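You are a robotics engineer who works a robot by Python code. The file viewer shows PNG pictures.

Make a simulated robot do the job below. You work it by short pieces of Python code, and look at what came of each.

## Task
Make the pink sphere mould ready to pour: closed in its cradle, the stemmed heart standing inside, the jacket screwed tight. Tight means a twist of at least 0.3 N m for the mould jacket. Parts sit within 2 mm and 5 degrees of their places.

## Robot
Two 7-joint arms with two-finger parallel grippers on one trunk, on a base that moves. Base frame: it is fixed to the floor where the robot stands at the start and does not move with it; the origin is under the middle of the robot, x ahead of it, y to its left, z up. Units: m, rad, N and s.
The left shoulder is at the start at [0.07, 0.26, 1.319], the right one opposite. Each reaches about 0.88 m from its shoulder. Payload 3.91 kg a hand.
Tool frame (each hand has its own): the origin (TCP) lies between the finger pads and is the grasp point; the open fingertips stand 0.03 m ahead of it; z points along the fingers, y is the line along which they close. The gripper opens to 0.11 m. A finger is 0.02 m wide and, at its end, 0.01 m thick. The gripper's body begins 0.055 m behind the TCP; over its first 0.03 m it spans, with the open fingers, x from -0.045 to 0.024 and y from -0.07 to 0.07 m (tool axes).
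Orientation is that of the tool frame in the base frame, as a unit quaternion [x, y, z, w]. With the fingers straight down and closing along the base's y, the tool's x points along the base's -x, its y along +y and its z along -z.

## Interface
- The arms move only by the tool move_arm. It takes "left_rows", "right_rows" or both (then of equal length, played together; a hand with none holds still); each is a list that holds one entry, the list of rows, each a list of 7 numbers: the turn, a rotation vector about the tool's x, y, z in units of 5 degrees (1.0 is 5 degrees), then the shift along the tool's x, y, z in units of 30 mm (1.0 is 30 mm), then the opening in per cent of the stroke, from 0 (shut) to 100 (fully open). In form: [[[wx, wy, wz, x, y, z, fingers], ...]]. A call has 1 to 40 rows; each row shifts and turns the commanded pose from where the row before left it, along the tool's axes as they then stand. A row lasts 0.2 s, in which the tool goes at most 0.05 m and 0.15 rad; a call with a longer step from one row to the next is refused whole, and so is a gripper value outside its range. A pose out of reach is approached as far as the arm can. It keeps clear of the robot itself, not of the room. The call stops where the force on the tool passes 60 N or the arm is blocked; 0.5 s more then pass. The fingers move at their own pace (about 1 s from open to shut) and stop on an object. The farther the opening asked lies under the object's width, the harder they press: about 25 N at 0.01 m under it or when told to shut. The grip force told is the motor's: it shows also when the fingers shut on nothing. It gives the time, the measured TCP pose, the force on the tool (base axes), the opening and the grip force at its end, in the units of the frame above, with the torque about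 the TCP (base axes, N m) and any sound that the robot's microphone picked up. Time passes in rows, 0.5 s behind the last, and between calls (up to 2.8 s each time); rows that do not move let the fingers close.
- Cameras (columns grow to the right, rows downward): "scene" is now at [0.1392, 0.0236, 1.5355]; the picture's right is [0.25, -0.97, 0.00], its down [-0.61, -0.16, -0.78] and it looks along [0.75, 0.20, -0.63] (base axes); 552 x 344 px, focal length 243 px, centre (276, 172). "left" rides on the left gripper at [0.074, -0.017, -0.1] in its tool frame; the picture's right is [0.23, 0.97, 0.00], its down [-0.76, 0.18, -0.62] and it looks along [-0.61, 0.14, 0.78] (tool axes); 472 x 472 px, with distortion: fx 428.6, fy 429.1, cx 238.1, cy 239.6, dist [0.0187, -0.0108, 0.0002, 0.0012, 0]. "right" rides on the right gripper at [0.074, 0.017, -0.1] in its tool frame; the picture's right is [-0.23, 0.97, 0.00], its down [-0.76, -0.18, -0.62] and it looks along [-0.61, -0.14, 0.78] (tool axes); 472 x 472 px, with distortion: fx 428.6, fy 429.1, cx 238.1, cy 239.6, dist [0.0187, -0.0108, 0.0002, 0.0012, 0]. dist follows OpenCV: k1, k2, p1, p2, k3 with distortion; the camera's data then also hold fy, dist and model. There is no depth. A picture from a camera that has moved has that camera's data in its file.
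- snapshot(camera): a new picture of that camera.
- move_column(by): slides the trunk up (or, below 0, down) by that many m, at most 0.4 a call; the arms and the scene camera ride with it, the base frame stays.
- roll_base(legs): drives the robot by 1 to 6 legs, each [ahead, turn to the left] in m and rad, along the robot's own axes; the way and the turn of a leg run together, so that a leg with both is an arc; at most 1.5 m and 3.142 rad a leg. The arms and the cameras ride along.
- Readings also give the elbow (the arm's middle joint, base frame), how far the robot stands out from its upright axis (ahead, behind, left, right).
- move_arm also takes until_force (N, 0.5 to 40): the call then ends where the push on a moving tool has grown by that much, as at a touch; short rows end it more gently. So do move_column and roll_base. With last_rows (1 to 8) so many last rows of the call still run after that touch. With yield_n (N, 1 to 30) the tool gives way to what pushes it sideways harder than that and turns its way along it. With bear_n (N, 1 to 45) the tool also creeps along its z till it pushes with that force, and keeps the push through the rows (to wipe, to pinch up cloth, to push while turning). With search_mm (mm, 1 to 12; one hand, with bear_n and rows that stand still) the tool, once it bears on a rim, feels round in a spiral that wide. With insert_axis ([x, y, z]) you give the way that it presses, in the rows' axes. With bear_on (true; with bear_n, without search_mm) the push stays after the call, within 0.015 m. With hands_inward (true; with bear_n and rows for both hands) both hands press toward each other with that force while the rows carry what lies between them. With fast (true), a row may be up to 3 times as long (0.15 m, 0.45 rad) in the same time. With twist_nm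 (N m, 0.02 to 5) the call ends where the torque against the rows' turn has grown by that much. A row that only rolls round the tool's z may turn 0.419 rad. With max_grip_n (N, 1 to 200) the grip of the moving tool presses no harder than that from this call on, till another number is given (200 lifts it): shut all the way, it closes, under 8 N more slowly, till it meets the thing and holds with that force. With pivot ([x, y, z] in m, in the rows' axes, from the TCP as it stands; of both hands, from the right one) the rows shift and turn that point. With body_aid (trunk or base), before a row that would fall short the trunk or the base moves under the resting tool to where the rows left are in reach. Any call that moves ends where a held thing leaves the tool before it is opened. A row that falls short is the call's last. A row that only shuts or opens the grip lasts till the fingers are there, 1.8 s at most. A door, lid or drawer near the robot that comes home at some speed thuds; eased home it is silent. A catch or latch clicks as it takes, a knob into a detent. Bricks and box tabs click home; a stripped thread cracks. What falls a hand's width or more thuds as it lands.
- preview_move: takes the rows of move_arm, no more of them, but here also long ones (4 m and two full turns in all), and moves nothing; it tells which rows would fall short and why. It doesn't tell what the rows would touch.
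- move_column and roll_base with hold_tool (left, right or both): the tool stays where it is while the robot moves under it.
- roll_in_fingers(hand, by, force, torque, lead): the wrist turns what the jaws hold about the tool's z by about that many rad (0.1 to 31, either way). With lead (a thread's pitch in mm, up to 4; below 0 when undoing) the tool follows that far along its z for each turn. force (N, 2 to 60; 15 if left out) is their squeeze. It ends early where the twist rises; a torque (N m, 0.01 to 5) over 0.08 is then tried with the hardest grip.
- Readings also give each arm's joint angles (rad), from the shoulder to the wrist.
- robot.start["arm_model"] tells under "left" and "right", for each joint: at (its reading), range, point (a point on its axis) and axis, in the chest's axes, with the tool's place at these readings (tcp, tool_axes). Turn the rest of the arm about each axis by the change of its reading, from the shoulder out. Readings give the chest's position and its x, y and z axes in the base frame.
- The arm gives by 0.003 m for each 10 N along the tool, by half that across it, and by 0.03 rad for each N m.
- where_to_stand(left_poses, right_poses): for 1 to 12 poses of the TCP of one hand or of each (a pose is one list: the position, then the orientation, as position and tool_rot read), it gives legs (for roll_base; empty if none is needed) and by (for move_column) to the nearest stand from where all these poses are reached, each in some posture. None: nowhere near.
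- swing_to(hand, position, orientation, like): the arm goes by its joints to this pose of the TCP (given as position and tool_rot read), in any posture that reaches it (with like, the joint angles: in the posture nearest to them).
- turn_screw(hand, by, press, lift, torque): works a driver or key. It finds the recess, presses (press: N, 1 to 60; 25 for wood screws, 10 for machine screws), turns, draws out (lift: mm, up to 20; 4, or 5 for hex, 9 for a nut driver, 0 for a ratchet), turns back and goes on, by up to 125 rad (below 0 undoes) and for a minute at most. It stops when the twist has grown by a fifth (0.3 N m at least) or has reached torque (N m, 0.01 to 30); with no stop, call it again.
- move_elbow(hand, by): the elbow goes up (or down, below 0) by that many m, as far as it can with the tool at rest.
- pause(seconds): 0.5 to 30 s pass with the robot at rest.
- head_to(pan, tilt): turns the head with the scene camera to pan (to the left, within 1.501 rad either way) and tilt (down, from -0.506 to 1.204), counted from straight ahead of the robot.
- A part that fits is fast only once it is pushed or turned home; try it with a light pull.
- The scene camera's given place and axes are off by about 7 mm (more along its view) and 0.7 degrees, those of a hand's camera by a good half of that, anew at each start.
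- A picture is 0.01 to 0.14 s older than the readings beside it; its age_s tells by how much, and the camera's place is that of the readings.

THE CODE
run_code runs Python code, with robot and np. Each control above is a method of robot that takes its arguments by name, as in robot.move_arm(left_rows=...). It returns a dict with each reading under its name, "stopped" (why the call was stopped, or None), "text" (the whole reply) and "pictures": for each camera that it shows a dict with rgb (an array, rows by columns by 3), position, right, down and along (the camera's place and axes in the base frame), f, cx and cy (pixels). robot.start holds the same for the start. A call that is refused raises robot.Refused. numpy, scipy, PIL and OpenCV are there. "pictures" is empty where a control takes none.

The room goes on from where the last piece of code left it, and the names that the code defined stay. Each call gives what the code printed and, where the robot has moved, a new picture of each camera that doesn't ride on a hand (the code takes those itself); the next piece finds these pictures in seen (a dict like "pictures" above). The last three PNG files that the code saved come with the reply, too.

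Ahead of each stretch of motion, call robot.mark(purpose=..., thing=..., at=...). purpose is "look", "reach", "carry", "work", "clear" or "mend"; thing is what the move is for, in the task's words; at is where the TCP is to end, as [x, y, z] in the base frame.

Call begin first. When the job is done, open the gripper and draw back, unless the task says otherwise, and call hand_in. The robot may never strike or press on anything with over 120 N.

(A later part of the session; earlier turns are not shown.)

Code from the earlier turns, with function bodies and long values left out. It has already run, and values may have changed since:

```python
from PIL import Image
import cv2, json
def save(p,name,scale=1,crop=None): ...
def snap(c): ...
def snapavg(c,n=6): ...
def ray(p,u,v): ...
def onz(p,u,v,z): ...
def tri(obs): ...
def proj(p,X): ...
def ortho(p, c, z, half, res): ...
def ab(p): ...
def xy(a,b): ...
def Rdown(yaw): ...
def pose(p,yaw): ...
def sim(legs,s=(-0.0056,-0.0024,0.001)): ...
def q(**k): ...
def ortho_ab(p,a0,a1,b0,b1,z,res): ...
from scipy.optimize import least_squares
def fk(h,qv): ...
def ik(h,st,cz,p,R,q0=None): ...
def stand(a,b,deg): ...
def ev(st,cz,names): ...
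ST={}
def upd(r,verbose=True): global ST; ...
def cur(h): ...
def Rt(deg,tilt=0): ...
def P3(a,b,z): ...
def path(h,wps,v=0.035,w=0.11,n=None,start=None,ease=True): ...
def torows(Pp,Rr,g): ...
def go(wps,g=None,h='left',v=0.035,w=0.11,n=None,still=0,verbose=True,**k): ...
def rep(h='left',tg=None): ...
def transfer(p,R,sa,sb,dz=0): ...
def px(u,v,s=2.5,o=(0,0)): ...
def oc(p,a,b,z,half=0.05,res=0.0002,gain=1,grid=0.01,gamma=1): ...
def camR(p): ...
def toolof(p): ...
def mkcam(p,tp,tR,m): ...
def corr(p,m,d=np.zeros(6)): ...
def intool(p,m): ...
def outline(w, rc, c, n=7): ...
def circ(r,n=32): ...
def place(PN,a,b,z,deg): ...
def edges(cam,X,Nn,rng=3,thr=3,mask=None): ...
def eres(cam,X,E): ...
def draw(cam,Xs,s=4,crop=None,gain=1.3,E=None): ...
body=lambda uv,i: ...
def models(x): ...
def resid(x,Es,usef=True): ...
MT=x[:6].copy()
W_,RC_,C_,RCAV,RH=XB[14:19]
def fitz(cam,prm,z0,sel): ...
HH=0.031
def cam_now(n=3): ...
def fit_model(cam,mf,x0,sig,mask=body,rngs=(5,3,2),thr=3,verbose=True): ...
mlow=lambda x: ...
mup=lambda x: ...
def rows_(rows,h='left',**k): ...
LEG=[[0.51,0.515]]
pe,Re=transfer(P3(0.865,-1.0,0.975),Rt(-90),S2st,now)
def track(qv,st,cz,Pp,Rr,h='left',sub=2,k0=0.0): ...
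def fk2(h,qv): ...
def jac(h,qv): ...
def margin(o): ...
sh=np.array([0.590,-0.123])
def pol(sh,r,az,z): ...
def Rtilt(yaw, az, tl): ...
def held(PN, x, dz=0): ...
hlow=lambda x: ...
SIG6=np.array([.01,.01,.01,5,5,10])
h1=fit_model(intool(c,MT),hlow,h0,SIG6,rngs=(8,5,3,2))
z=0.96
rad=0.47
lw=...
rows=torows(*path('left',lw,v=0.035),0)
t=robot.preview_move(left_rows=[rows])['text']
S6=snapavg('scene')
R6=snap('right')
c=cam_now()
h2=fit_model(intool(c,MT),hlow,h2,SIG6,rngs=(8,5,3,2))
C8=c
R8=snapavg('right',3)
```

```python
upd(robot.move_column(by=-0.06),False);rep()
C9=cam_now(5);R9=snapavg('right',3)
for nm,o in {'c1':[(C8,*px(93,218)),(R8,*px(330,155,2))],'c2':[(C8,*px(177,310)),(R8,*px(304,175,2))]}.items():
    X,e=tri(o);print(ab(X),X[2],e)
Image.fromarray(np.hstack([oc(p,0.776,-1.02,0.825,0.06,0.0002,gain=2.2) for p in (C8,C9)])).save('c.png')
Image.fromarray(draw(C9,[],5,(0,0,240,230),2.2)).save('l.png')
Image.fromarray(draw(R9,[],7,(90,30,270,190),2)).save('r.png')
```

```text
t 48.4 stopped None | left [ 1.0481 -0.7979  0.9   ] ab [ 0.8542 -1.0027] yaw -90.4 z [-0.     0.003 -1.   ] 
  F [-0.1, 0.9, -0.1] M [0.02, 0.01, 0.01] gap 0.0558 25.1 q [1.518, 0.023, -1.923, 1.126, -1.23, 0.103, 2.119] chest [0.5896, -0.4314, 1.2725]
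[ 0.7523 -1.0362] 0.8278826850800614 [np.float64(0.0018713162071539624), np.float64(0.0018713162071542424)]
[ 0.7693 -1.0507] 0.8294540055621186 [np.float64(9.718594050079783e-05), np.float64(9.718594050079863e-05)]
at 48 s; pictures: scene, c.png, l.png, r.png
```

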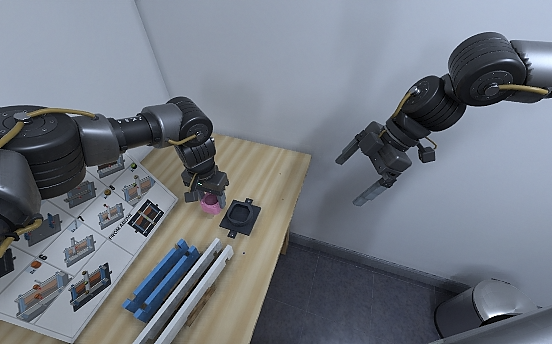

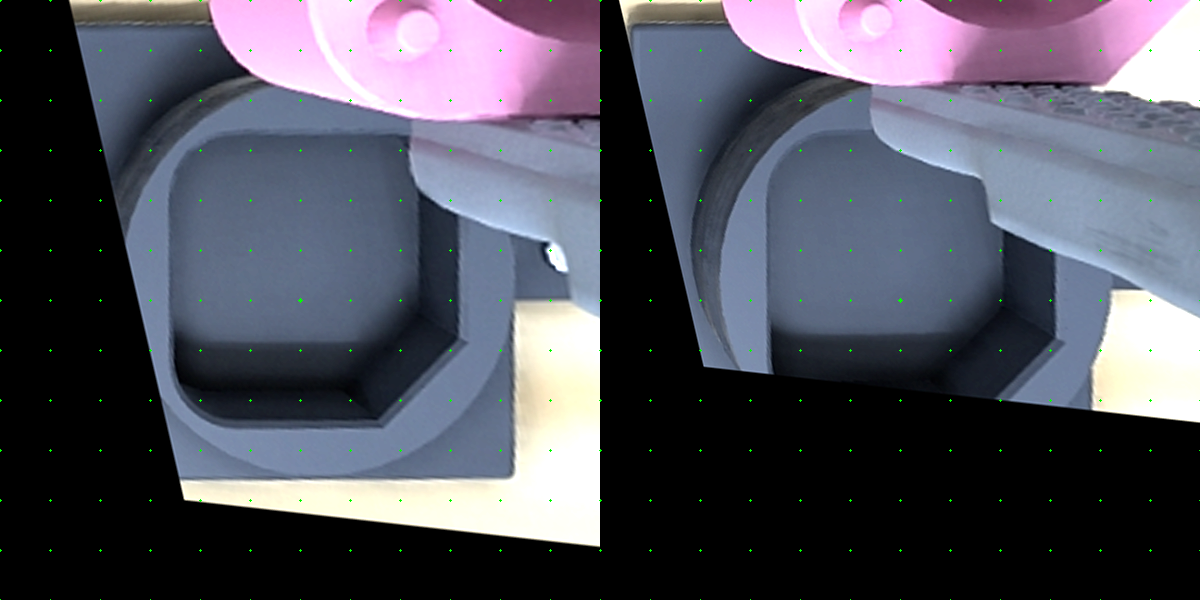

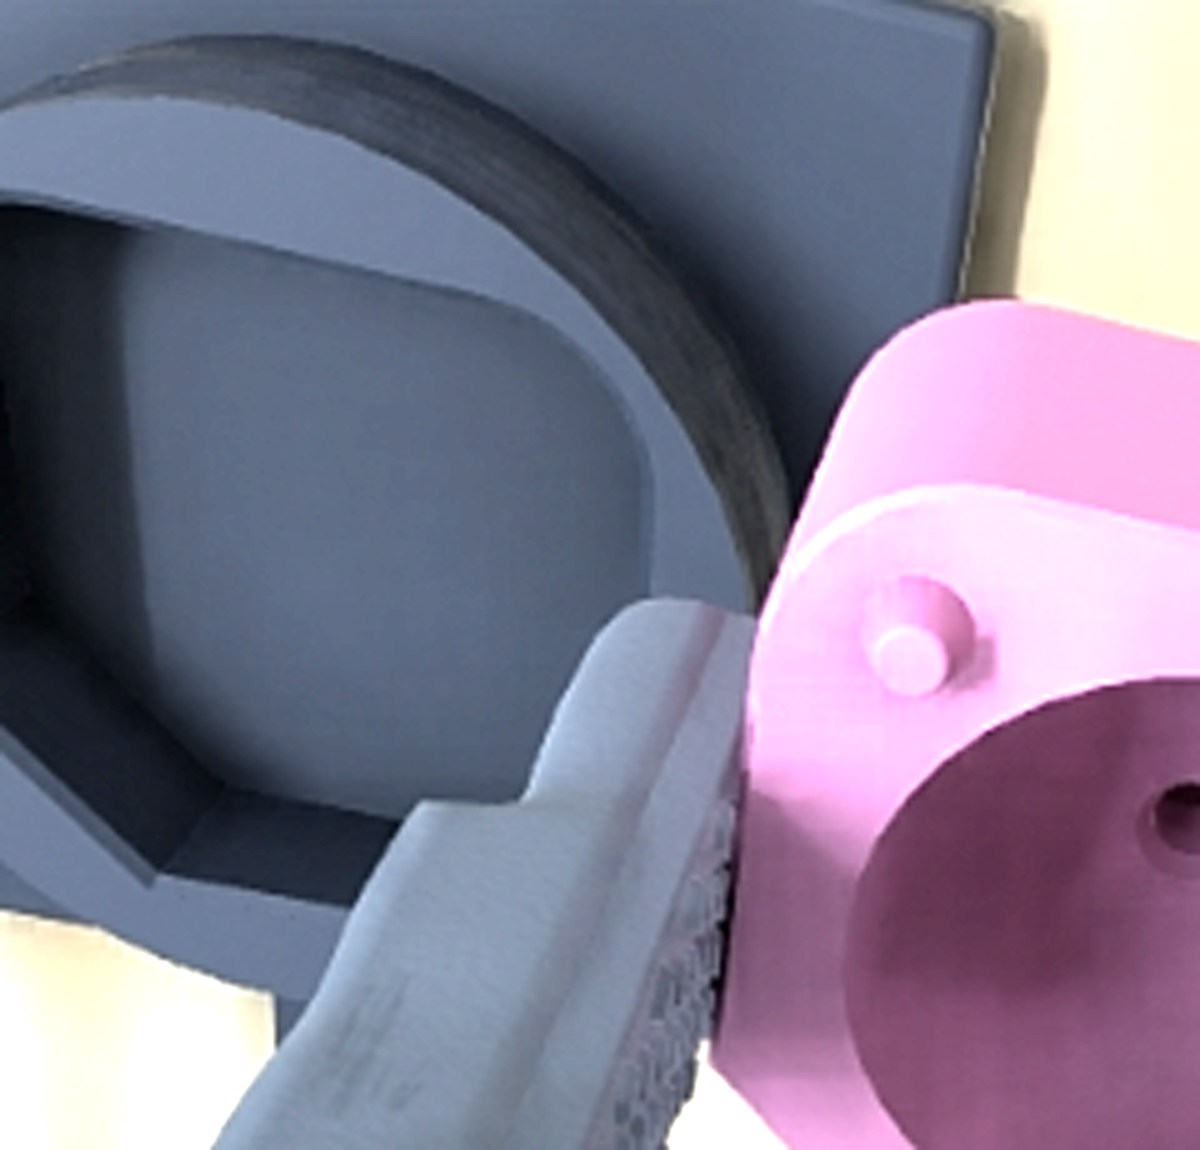

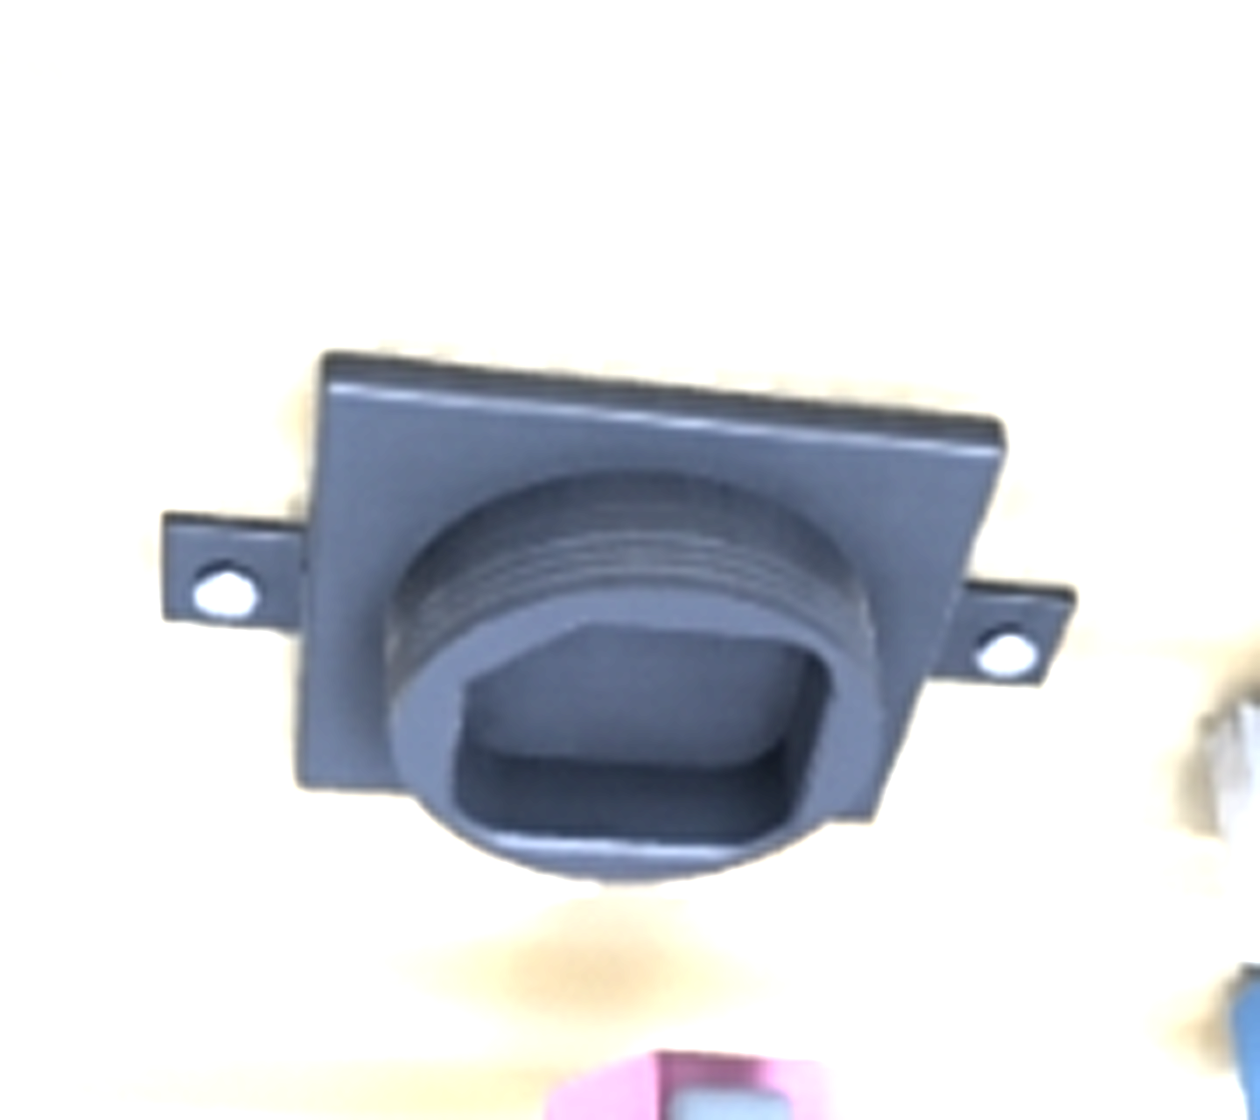

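```python
from matplotlib.path import Path as MP
```

```text
Traceback (most recent call last):
  File "code37", line 2, in <module>
    from matplotlib.path import Path as MP
ModuleNotFoundError: No module named 'matplotlib'
at 48 s; pictures: none, as the robot has not moved
```

```python
occ=np.array([(0,660),(45,660),(205,395),(260,392),(305,295),(368,292),(420,170),(495,140),(800,210),(880,390),(990,550),(1180,880),(1180,1180),(0,1180)],np.float32)/2.5
mask_low=lambda uv,i: cv2.pointPolygonTest(occ,(float(uv[0]),float(uv[1])),True)<-3
def mcr(x): return [place(circ(x[4],72),*x[:4]),place(outline(x[5],RC_+x[5]-W_,C_+x[5]-W_),*x[:4])]
def fit_multi(cams,mf,x0,sig,masks,rngs=(4,3,2),thr=2):
    x=np.array(x0,float);x0=x.copy()
    for rng in rngs:
        Es=[[edges(cam,X,N,rng,thr,mk) for X,N in mf(x)] for cam,mk in zip(cams,masks)]
        f=lambda y:np.concatenate([eres(cam,M[0],E)/0.3 for cam,EE in zip(cams,Es) for M,E in zip(mf(y),EE)]+[(y-x0)/sig])
        s=least_squares(f,x,loss='cauchy' if rng<=2 else 'soft_l1',f_scale=1.5,x_scale=sig);x=s.x
    print('fit',x,'n',len(s.fun),'med',np.median(np.abs(s.fun))*.3);return x
xc=fit_multi([C8,C9],mcr,[0.780,-1.0235,0.825,0,0.0392,0.0297],np.array([.01,.01,.01,5,.005,.005]),[mask_low]*2)
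xc2=fit_multi([C8,C9],lambda x:mcr(x)[:1],xc,np.array([.01,.01,.01,5,.005,.005]),[mask_low]*2)
Image.fromarray(np.hstack([draw(cc,[m_[0] for m_ in mcr(xc)],4,(0,0,200,220),2.2) for cc in (C8,C9)])).save('l.png')
```

```text
fit [ 0.7797 -1.0244  0.8227  0.428   0.0398  0.0303] n 112 med 0.22012743569959606
fit [ 0.7797 -1.0244  0.8227  0.2493  0.0398  0.0303] n 67 med 0.15633329339796848
at 48 s; pictures: l.png
```

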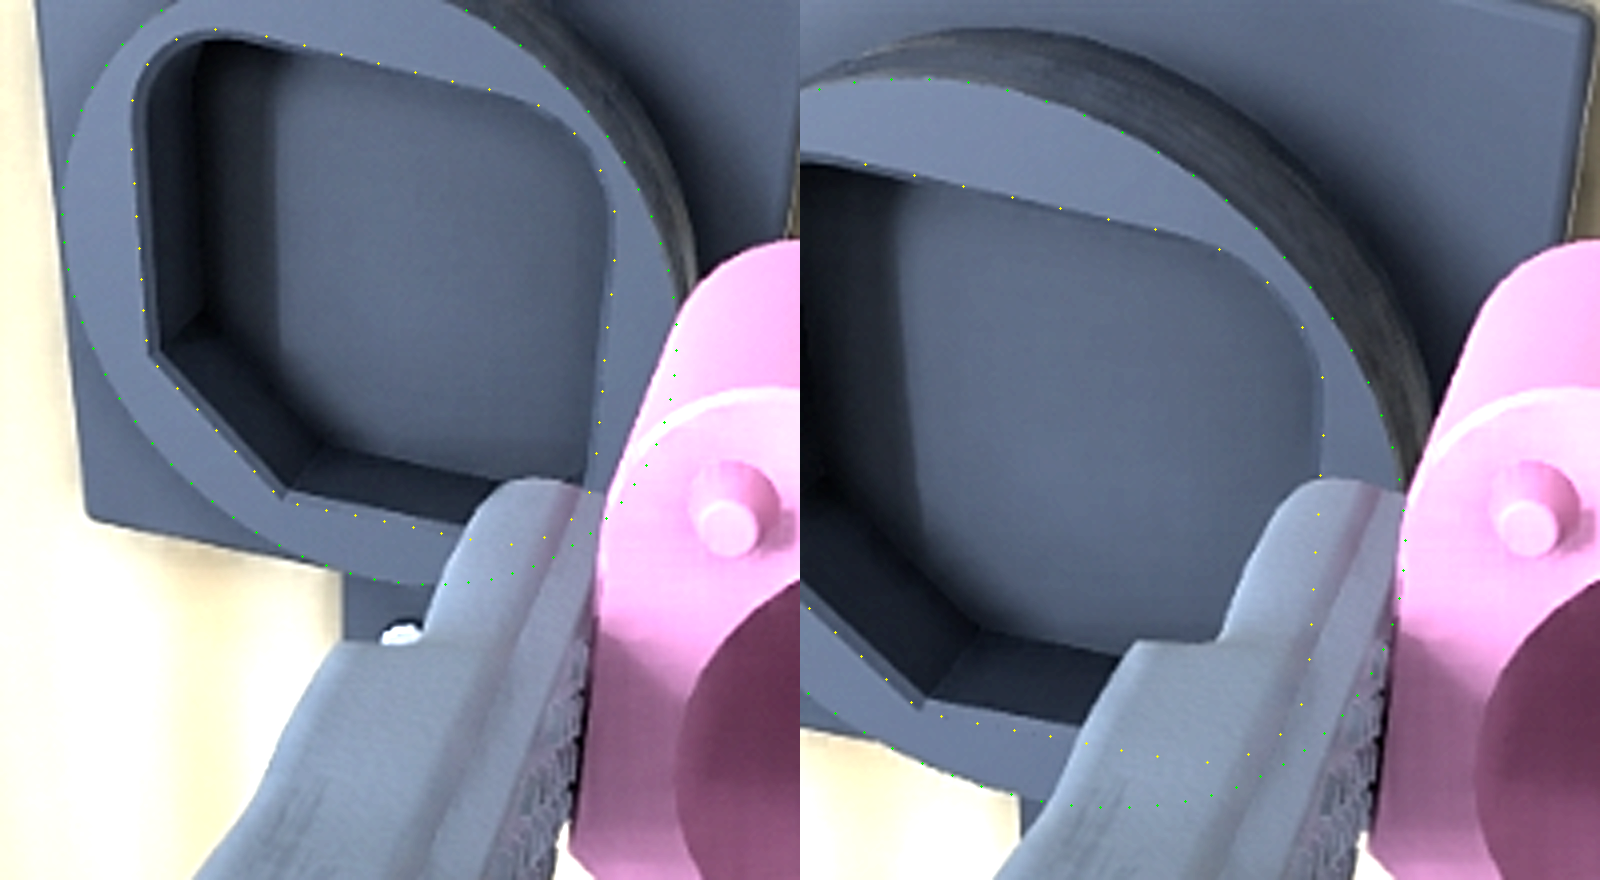

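```python
XC=xc.copy()
Rp=Rt(XC[3]-h2[5]);pp=P3(XC[0],XC[1],XC[2]+0.008)-Rp.apply(h2[:3]+[0,0,HH])
robot.mark(purpose="carry",thing="lower half of the pink sphere mould",at=list(map(float,pp-[0,0,0.023])))
go([(pp+[0.008,0.004,0.012],Rp),(pp,Rp)],v=0.018)
def cr_check(c,x0,mask):
    x=fit_model(c,lambda x:mcr(np.r_[x,XC[4:]]),x0[:4],np.array([.003,.003,.002,2]),mask=mask,rngs=(6,4,3,2),thr=2)
    print('cradle in tool',c['tR'].inv().apply(P3(*x[:3])-c['tp']));return x
c=cam_now(4);x=cr_check(c,XC,mask_low);h2=fit_model(intool(c,MT),hlow,h2,SIG6)
Image.fromarray(draw(c,[m_[0] for m_ in mcr(np.r_[x,XC[4:]])],4,(80,0,400,290),1.8)).save('l.png')
Image.fromarray(draw(snapavg('right',3),[],6,(90,50,270,230),1.4)[::-1,::-1]).save('r.png')
```

```text
t 50.1 stopped None | left [ 0.9801 -0.8338  0.8756] ab [ 0.7802 -1.0233] yaw -90.0 z [ 0.009 -0.002 -1.   ] 
  F [0.6, -0.7, -1.0] M [0.01, 0.0, -0.01] gap 0.0558 24.7 q [1.452, -0.148, -1.92, 0.997, -1.23, 0.07, 2.176] chest [0.5897, -0.4317, 1.2725]
  err mm [0.4 0.6 0.5] deg [-0.11 -0.5  -0.14]
  * left joints allow a turn about the tool's z of [5.585, -1.047]
fit [ 0.7809 -1.024   0.8234  2.661 ] n 46 med 0.4040877896949451
cradle in tool [-0.0005  0.0004  0.0522]
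fit [-0.0006 -0.      0.0134 -0.0574  0.2512 90.1589] n 83 med 0.33729006051968213
at 50 s; pictures: scene, l.png, r.png
```

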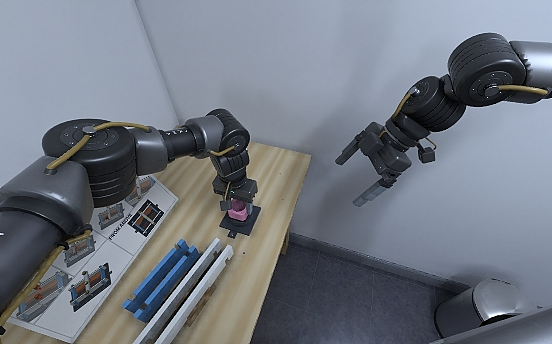

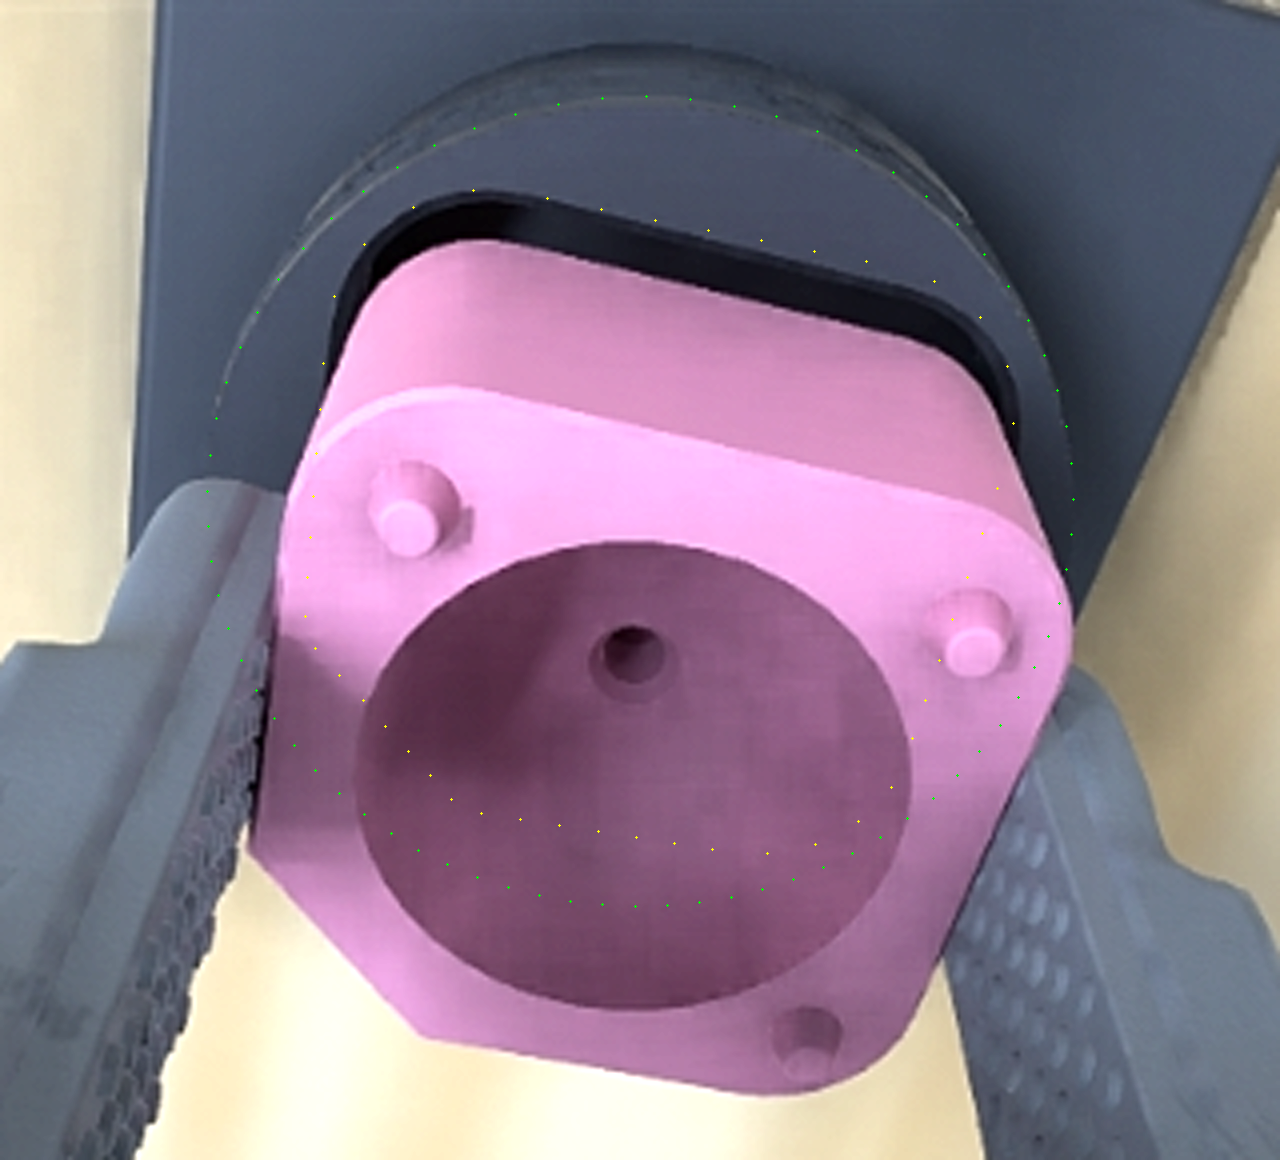

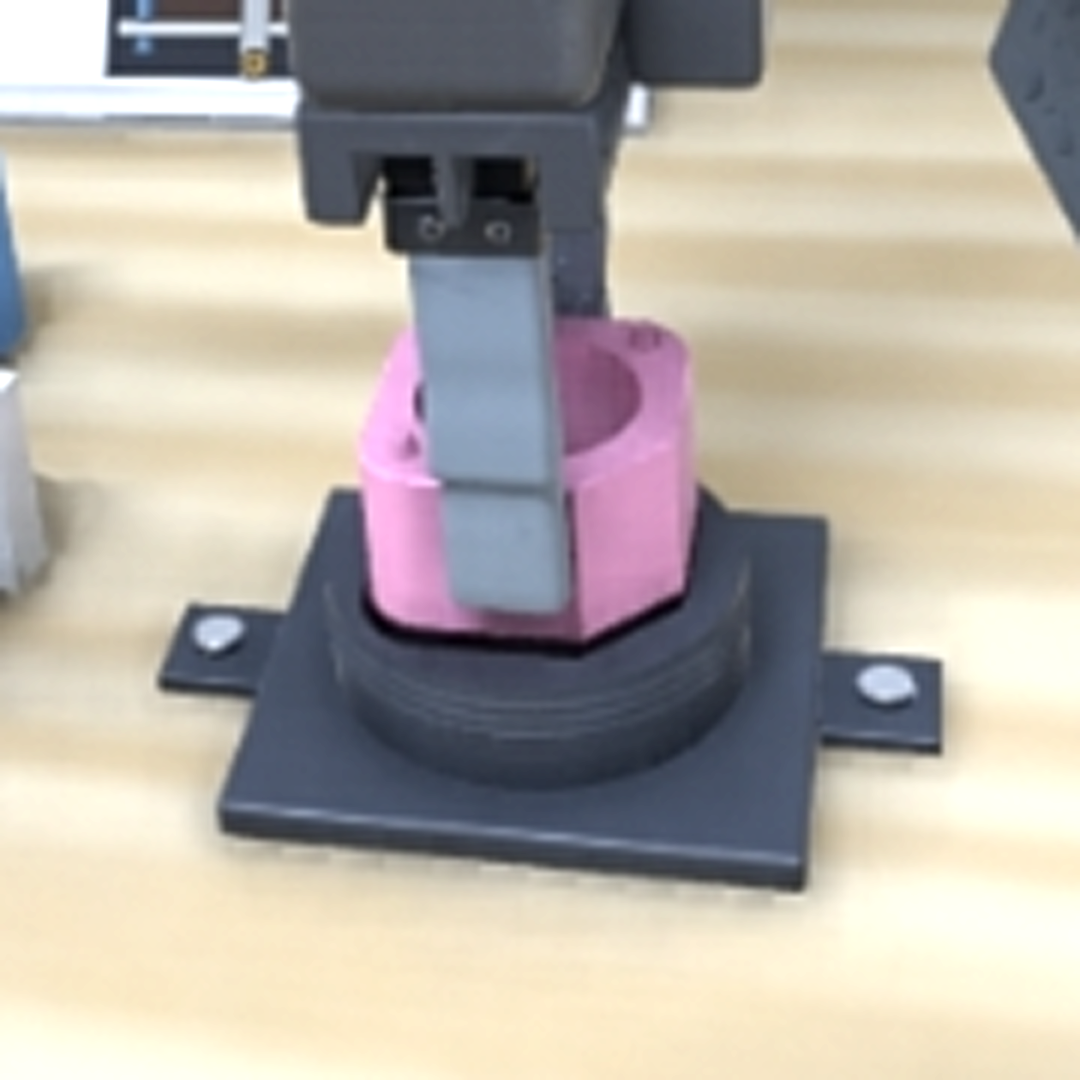

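```python
p,R=cur('left')
go([(p+[0.0004,0,-0.028],R)],v=0.002,until_force=8)
c=cam_now(4);x=cr_check(c,XC,mask_low);h3=fit_model(intool(c,MT),hlow,h2,SIG6)
Image.fromarray(draw(c,[m_[0] for m_ in mcr(np.r_[x,XC[4:]])],3,(60,0,420,290),1.8)).save('l.png')
Image.fromarray(draw(snapavg('right',3),[],6,(90,50,270,230),1.4)[::-1,::-1]).save('r.png')
```

```text
t 51.7 stopped stopped in row 6 (left hand): the force on the tool changed by as much as was asked; the commanded pose now lies on the row's line, as far along as the tool got | left [ 0.9808 -0.8336  0.8718] ab [ 0.7809 -1.0233] yaw -89.9 z [ 0.007  0.002 -1.   ] 
  F [0.2, 1.1, 0.3] M [0.02, 0.02, 0.02] gap 0.0558 25.2 q [1.443, -0.154, -1.922, 0.983, -1.229, 0.07, 2.168] chest [0.5892, -0.4314, 1.2724]
  err mm [ 0.3  0.2 24.2] deg [0.23 0.11 0.  ]
  * left joints allow a turn about the tool's z of [5.585, -1.047]
  * stopped in row 6 (left hand) the force on the tool changed by as much as was asked; the commanded pose now lies on the row's line, as far along as the tool got
fit [ 0.7816 -1.0239  0.8233 -2.202 ] n 48 med 0.368857581200946
cradle in tool [-0.0006  0.0004  0.0485]
fit [-0.0006  0.      0.0134 -0.0169  0.2449 90.2274] n 83 med 0.39169014496824445
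at 52 s; pictures: scene, l.png, r.png
```

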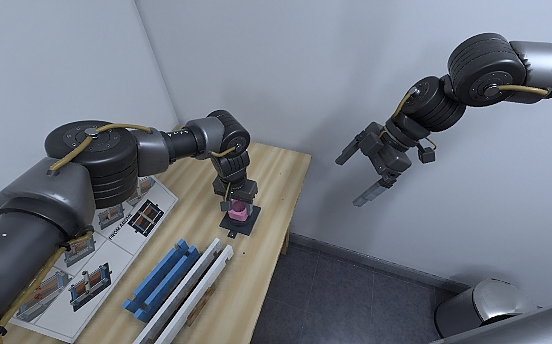

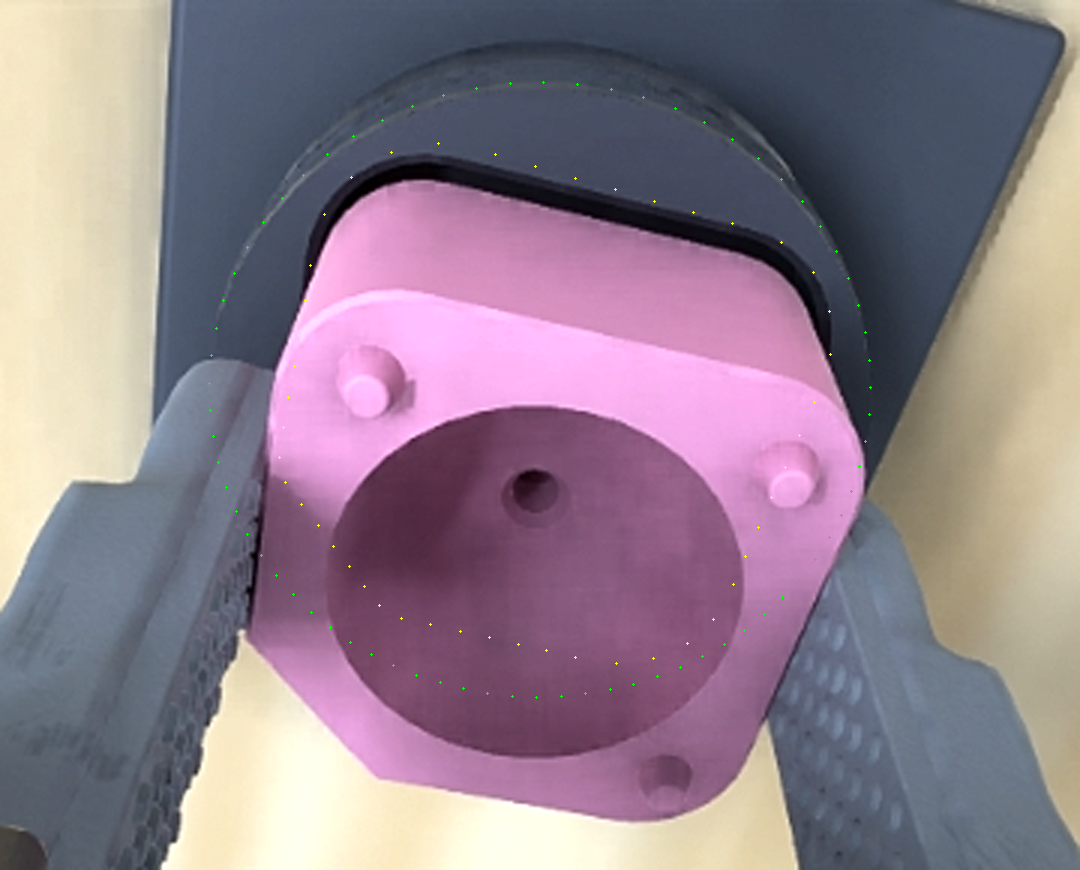

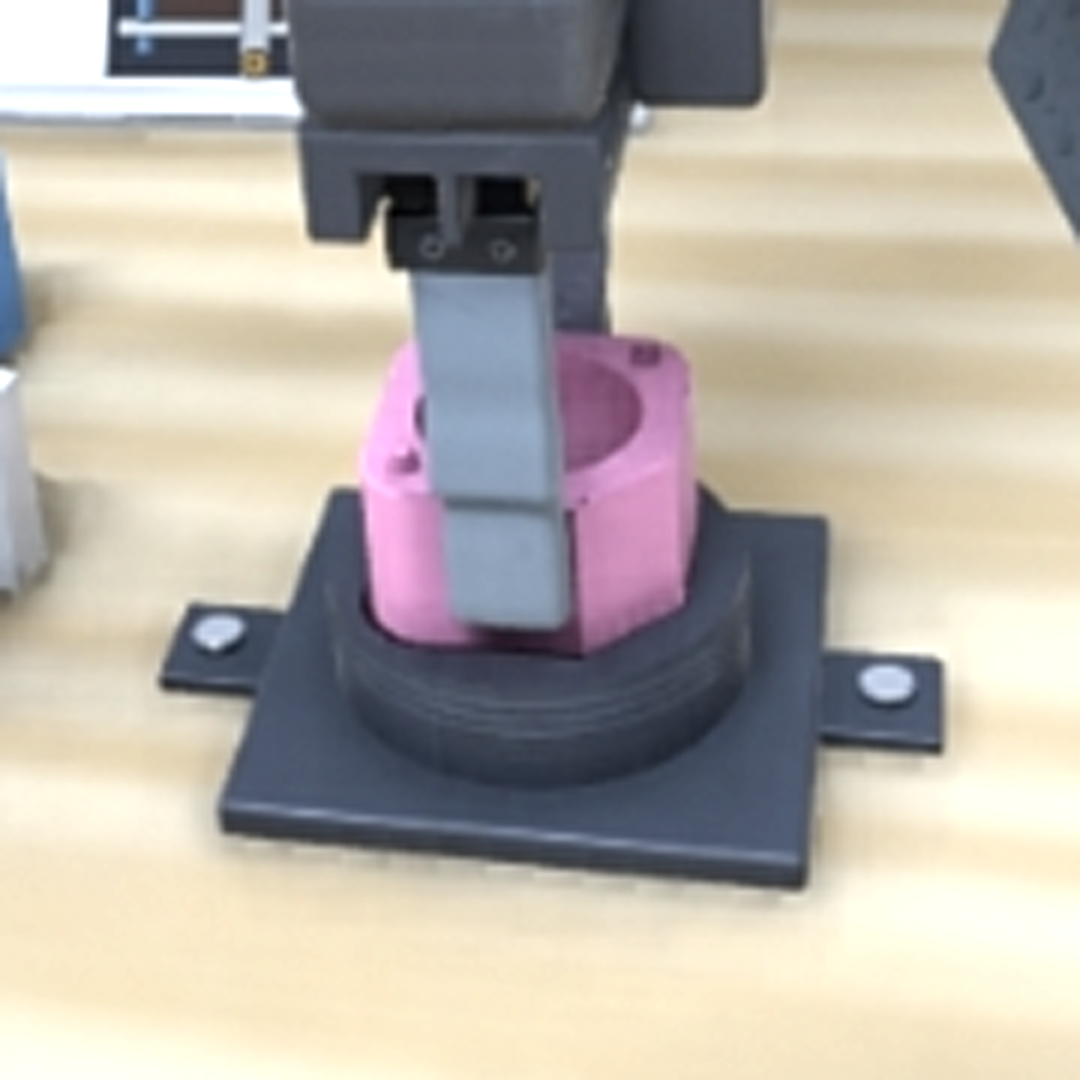

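```python
c=cam_now(8);ct=intool(c,MT)
def toW(c,X): return c['tR'].apply(X)+c['tp']
xx=np.r_[x[:3],0.3,XC[4:]]
bot=toW(c,held(outline(W_,RC_,C_,15),h3,-HH)[0])
Image.fromarray(draw(c,[mcr(xx)[0][0],mcr(xx)[1][0],bot,toW(c,hlow(h3)[0][0])],7,(135,20,365,160),2.2)).save('l.png')
Rr9=snapavg('right',8)
# place the right camera by the cradle's rim
def shiftcam(p,d):
    q_=dict(p);q_['position']=p['position']+d;return q_
d0=P3(*XC[:3])-onz(Rr9,*px(636,730,7,(90,30)),XC[2]);print(d0)
d=d0
for rng in (4,2,1.5):
    Es=[edges(shiftcam(R9,d),*m_,rng,2) for m_ in mcr(xx)]
    d=least_squares(lambda y:np.concatenate([eres(shiftcam(R9,y),m_[0],E)/.3 for m_,E in zip(mcr(xx),Es)]+[(y-d0)/.005]),d,loss='soft_l1',x_scale=.001).x
print(d,Rr9['position']-R9['position'])
def rcam(n=4):
    q_=shiftcam(R9,d);q_['rgb']=snapavg('right',n)['rgb'];return q_
Image.fromarray(np.hstack([draw(cc,[mcr(xx)[0][0],mcr(xx)[1][0],bot,toW(c,hlow(h3)[0][0])],9,(135,90,225,190),1.6)[::-1,::-1] for cc in (shiftcam(R9,d),rcam())])).save('r.png')
```

```text
[-0.0014 -0.007   0.    ]
[-0.0077 -0.0095  0.0031] [-0.0004  0.0001 -0.0005]
at 52 s; pictures: l.png, r.png
```

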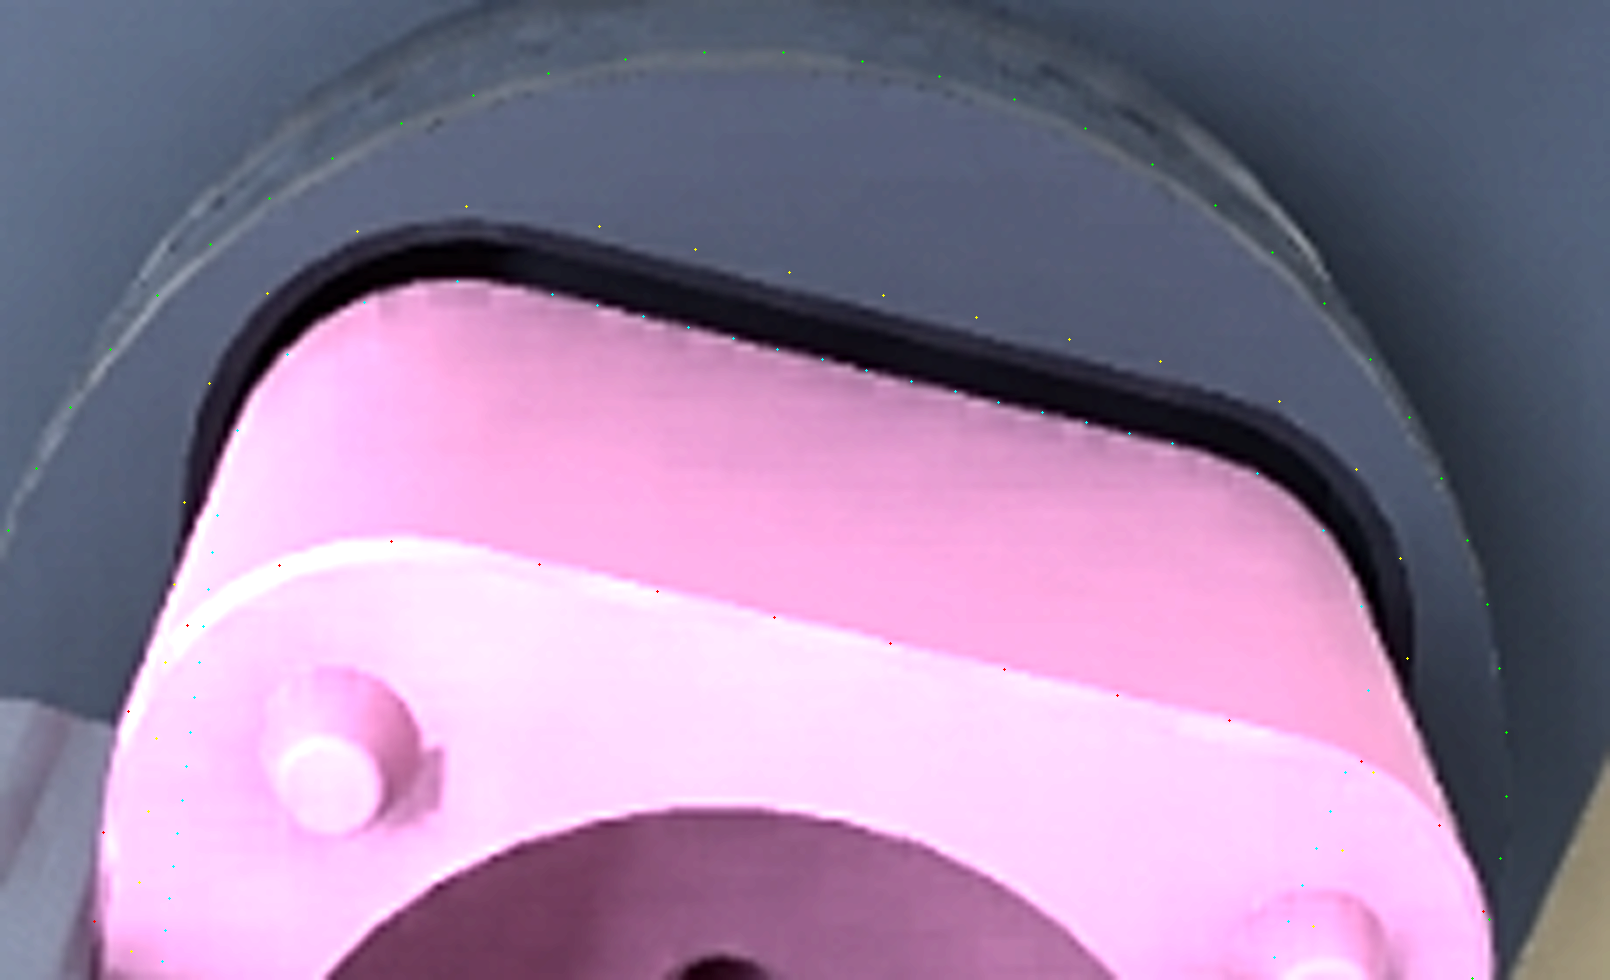

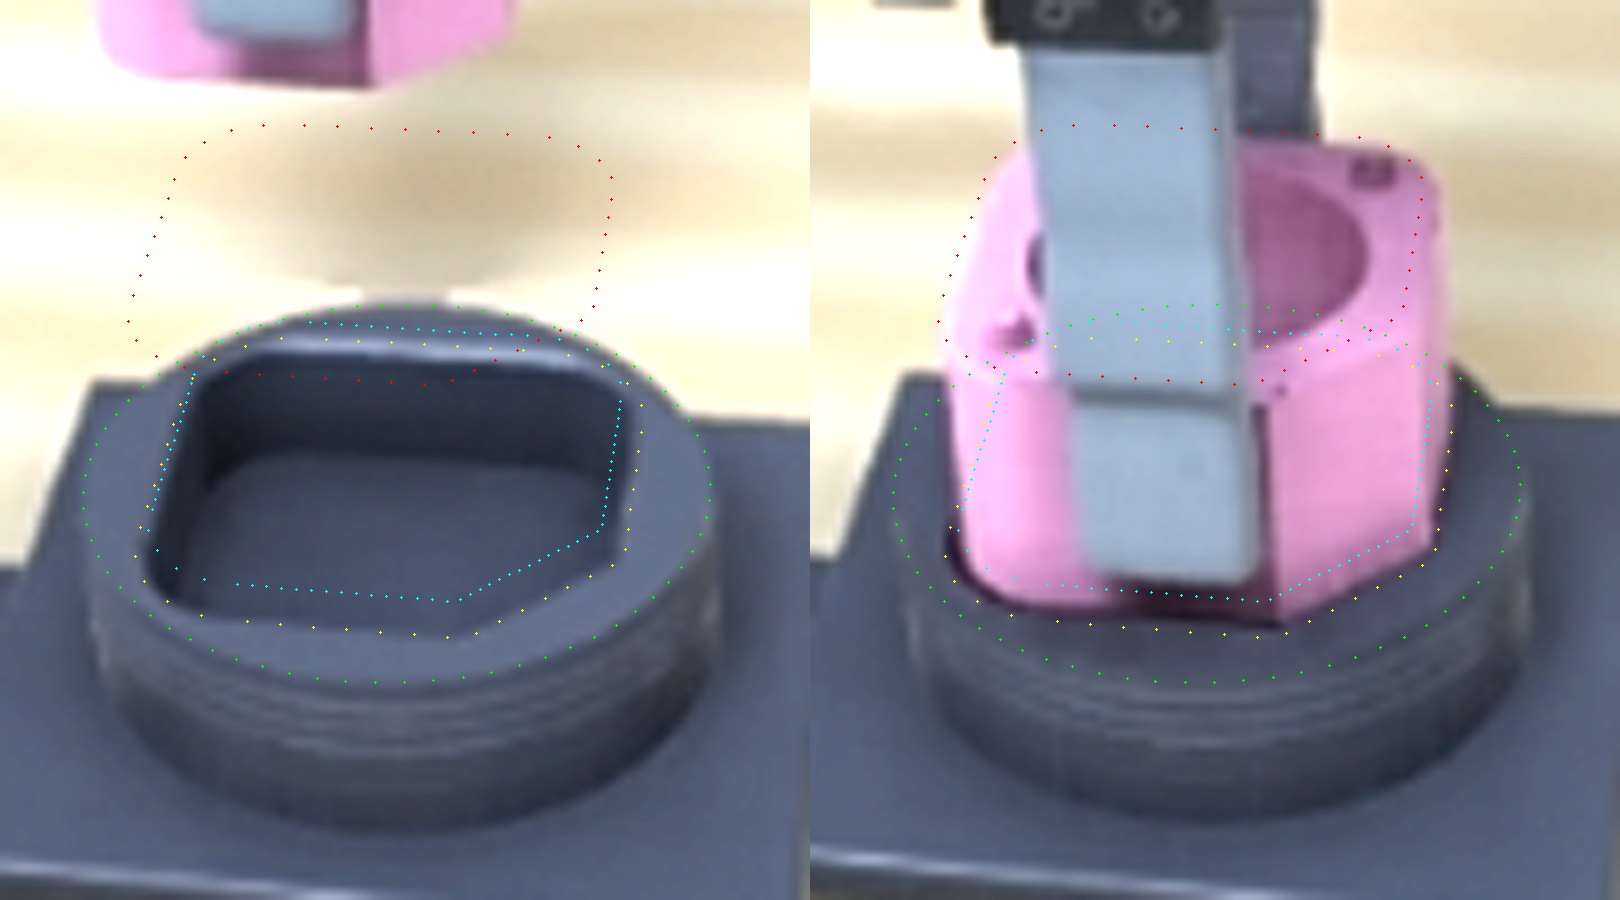

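```python
occ2=np.array([(0,660),(45,660),(205,395),(260,392),(305,295),(368,292),(428,180),(460,156),(495,146),(790,212),(820,250),(880,390),(990,550),(1180,880),(1180,1180),(0,1180)],np.float32)/2.5
mask2=lambda uv,i: cv2.pointPolygonTest(occ2,(float(uv[0]),float(uv[1])),True)<-3.5
for zt in (0.0435,0.0445,0.0455):
    zr=c['tp'][2]-zt
    Y=onz(c,*(proj(c,P3(*x[:3]))+[0,2.3]),zr);sc=(0.0952+zt)/(0.0952+0.0485)
    y=fit_model(c,mcr,np.r_[ab(Y),zr,0.3,XC[4:]*sc],np.array([.003,.003,.00001,1,.0002,.0002]),mask=mask2,rngs=(1.5,1.2,1.2),thr=2)
    print('cradle in tool',c['tR'].inv().apply(P3(*y[:3])-c['tp']))
    for cc in (C8,C9):
        Y=onz(cc,*proj(cc,P3(*XC[:3])),zr);s_=(cc['position'][2]-zr)/(cc['position'][2]-XC[2]);print('   ',ab(Y),XC[4:]*s_)
    if zt==0.0445: yb=y
Image.fromarray(draw(c,[mcr(yb)[0][0],mcr(yb)[1][0],bot],7,(135,20,365,160),2.2)).save('l.png')
```

```text
fit [ 0.7812 -1.0223  0.8283  0.1074  0.0386  0.0295] n 36 med 0.09219521466656956
cradle in tool [0.0009 0.     0.0435]
    [ 0.7811 -1.0222] [0.0388 0.0296]
    [ 0.7816 -1.0215] [0.0385 0.0293]
fit [ 0.7813 -1.0229  0.8273  0.201   0.0389  0.0297] n 36 med 0.11284956716077432
cradle in tool [0.0004 0.0001 0.0445]
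    [ 0.7809 -1.0226] [0.039  0.0297]
    [ 0.7813 -1.022 ] [0.0387 0.0295]
fit [ 0.7815 -1.0234  0.8263  0.1787  0.0392  0.03  ] n 36 med 0.17560618458734473
cradle in tool [-0.0002  0.0003  0.0455]
    [ 0.7806 -1.023 ] [0.0391 0.0298]
    [ 0.7809 -1.0225] [0.0389 0.0297]
at 52 s; pictures: l.png
```

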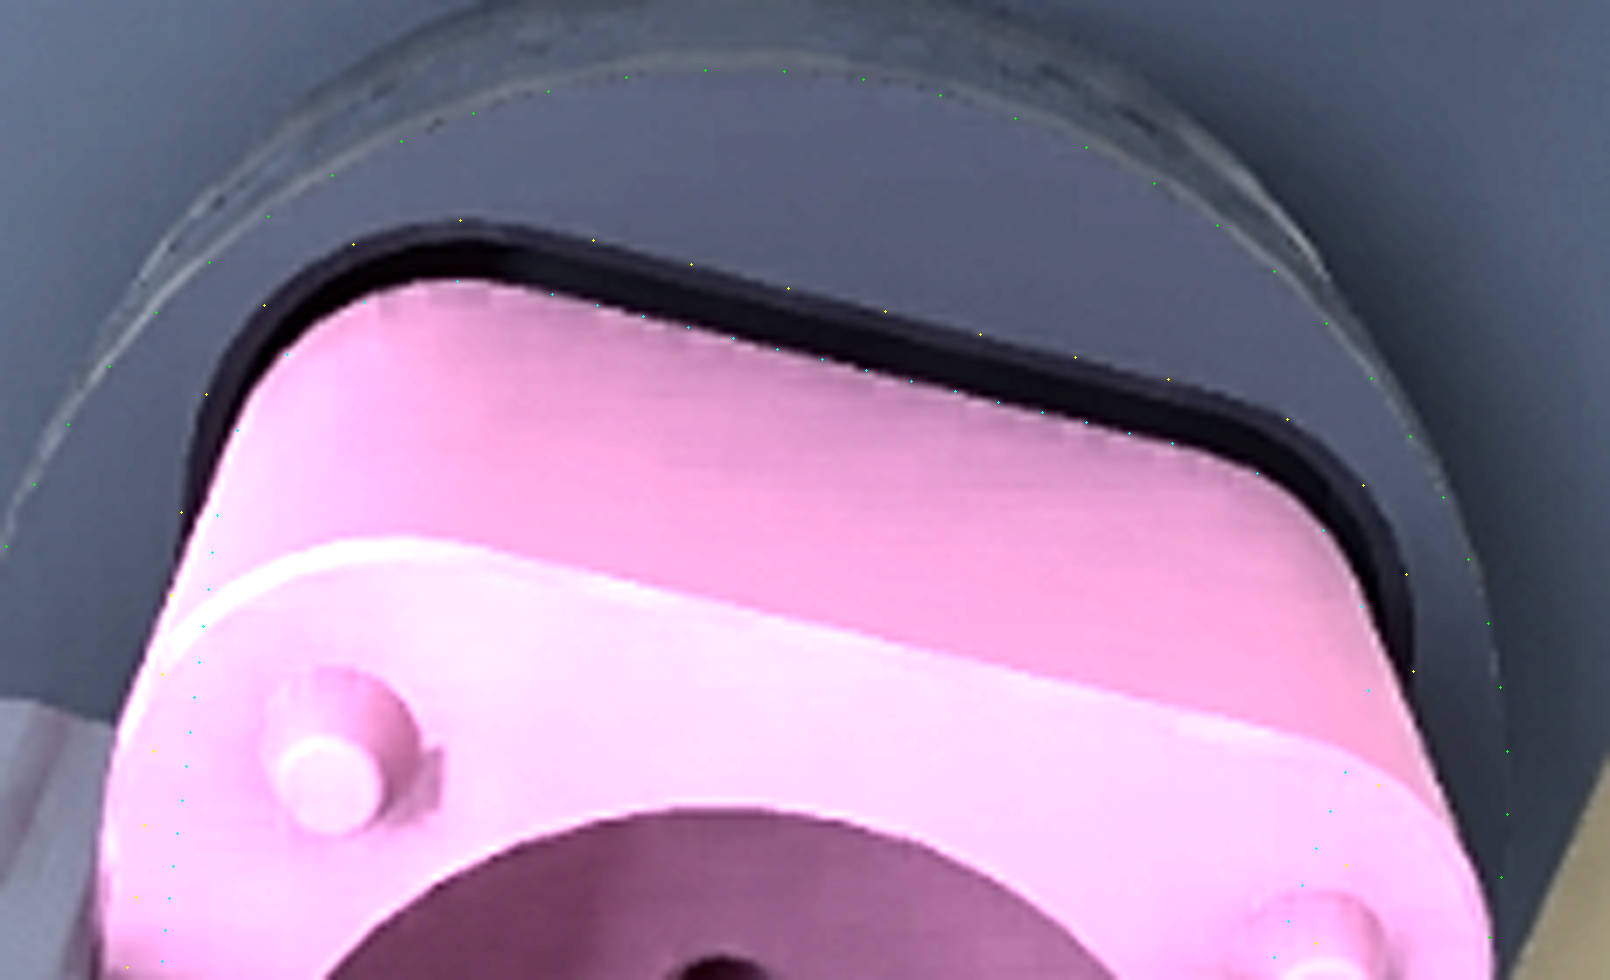

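```python
XC=yb.copy()
m_=1/30.
rows_([[0,0,0,1.2*m_,0,0,0],[0,0,0,0,0,0.5*m_,0],[0,0,0,0,0,1*m_,0],[0,0,0,0,0,1.5*m_,0]]+[[0,0,0,0,0,2*m_,0]]*9,until_force=10)
def cr_check(c,x0,mask):
    x=fit_model(c,lambda x:mcr(np.r_[x,XC[4:]]),x0[:4],np.array([.002,.002,.001,.5]),mask=mask,rngs=(3,2,1.2),thr=2)
    print('cradle in tool',c['tR'].inv().apply(P3(*x[:3])-c['tp']));return x
c=cam_now(4);x=cr_check(c,XC,mask2);h3=fit_model(intool(c,MT),hlow,h2,SIG6)
Image.fromarray(draw(c,[q_[0] for q_ in mcr(np.r_[x,XC[4:]])],3,(60,0,420,290),1.8)).save('l.png')
Image.fromarray(draw(rcam(),[],6,(90,50,270,230),1.4)[::-1,::-1]).save('r.png')
```

```text
t 54.7 stopped stopped in row 13 (left hand): the force on the tool changed by as much as was asked; the commanded pose now lies on the row's line, as far along as the tool got | left [ 0.9798 -0.8325  0.86  ] ab [ 0.7801 -1.022 ] yaw -89.9 z [-0.     0.003 -1.   ] 
  F [0.6, 0.6, 0.1] M [0.02, 0.02, 0.01] gap 0.0558 25.0 q [1.419, -0.157, -1.927, 0.953, -1.215, 0.066, 2.147] chest [0.5895, -0.4314, 1.2723]
  * left joints allow a turn about the tool's z of [5.585, -1.047]
  * stopped in row 13 (left hand) the force on the tool changed by as much as was asked; the commanded pose now lies on the row's line, as far along as the tool got
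fit [ 0.7805 -1.0221  0.828   0.2833] n 25 med 0.12777161464409767
cradle in tool [-0.0002  0.0004  0.032 ]
fit [-0.0008  0.0001  0.0135  0.1681  0.1184 90.8463] n 82 med 0.37824712388585247
at 55 s; pictures: scene, l.png, r.png
```

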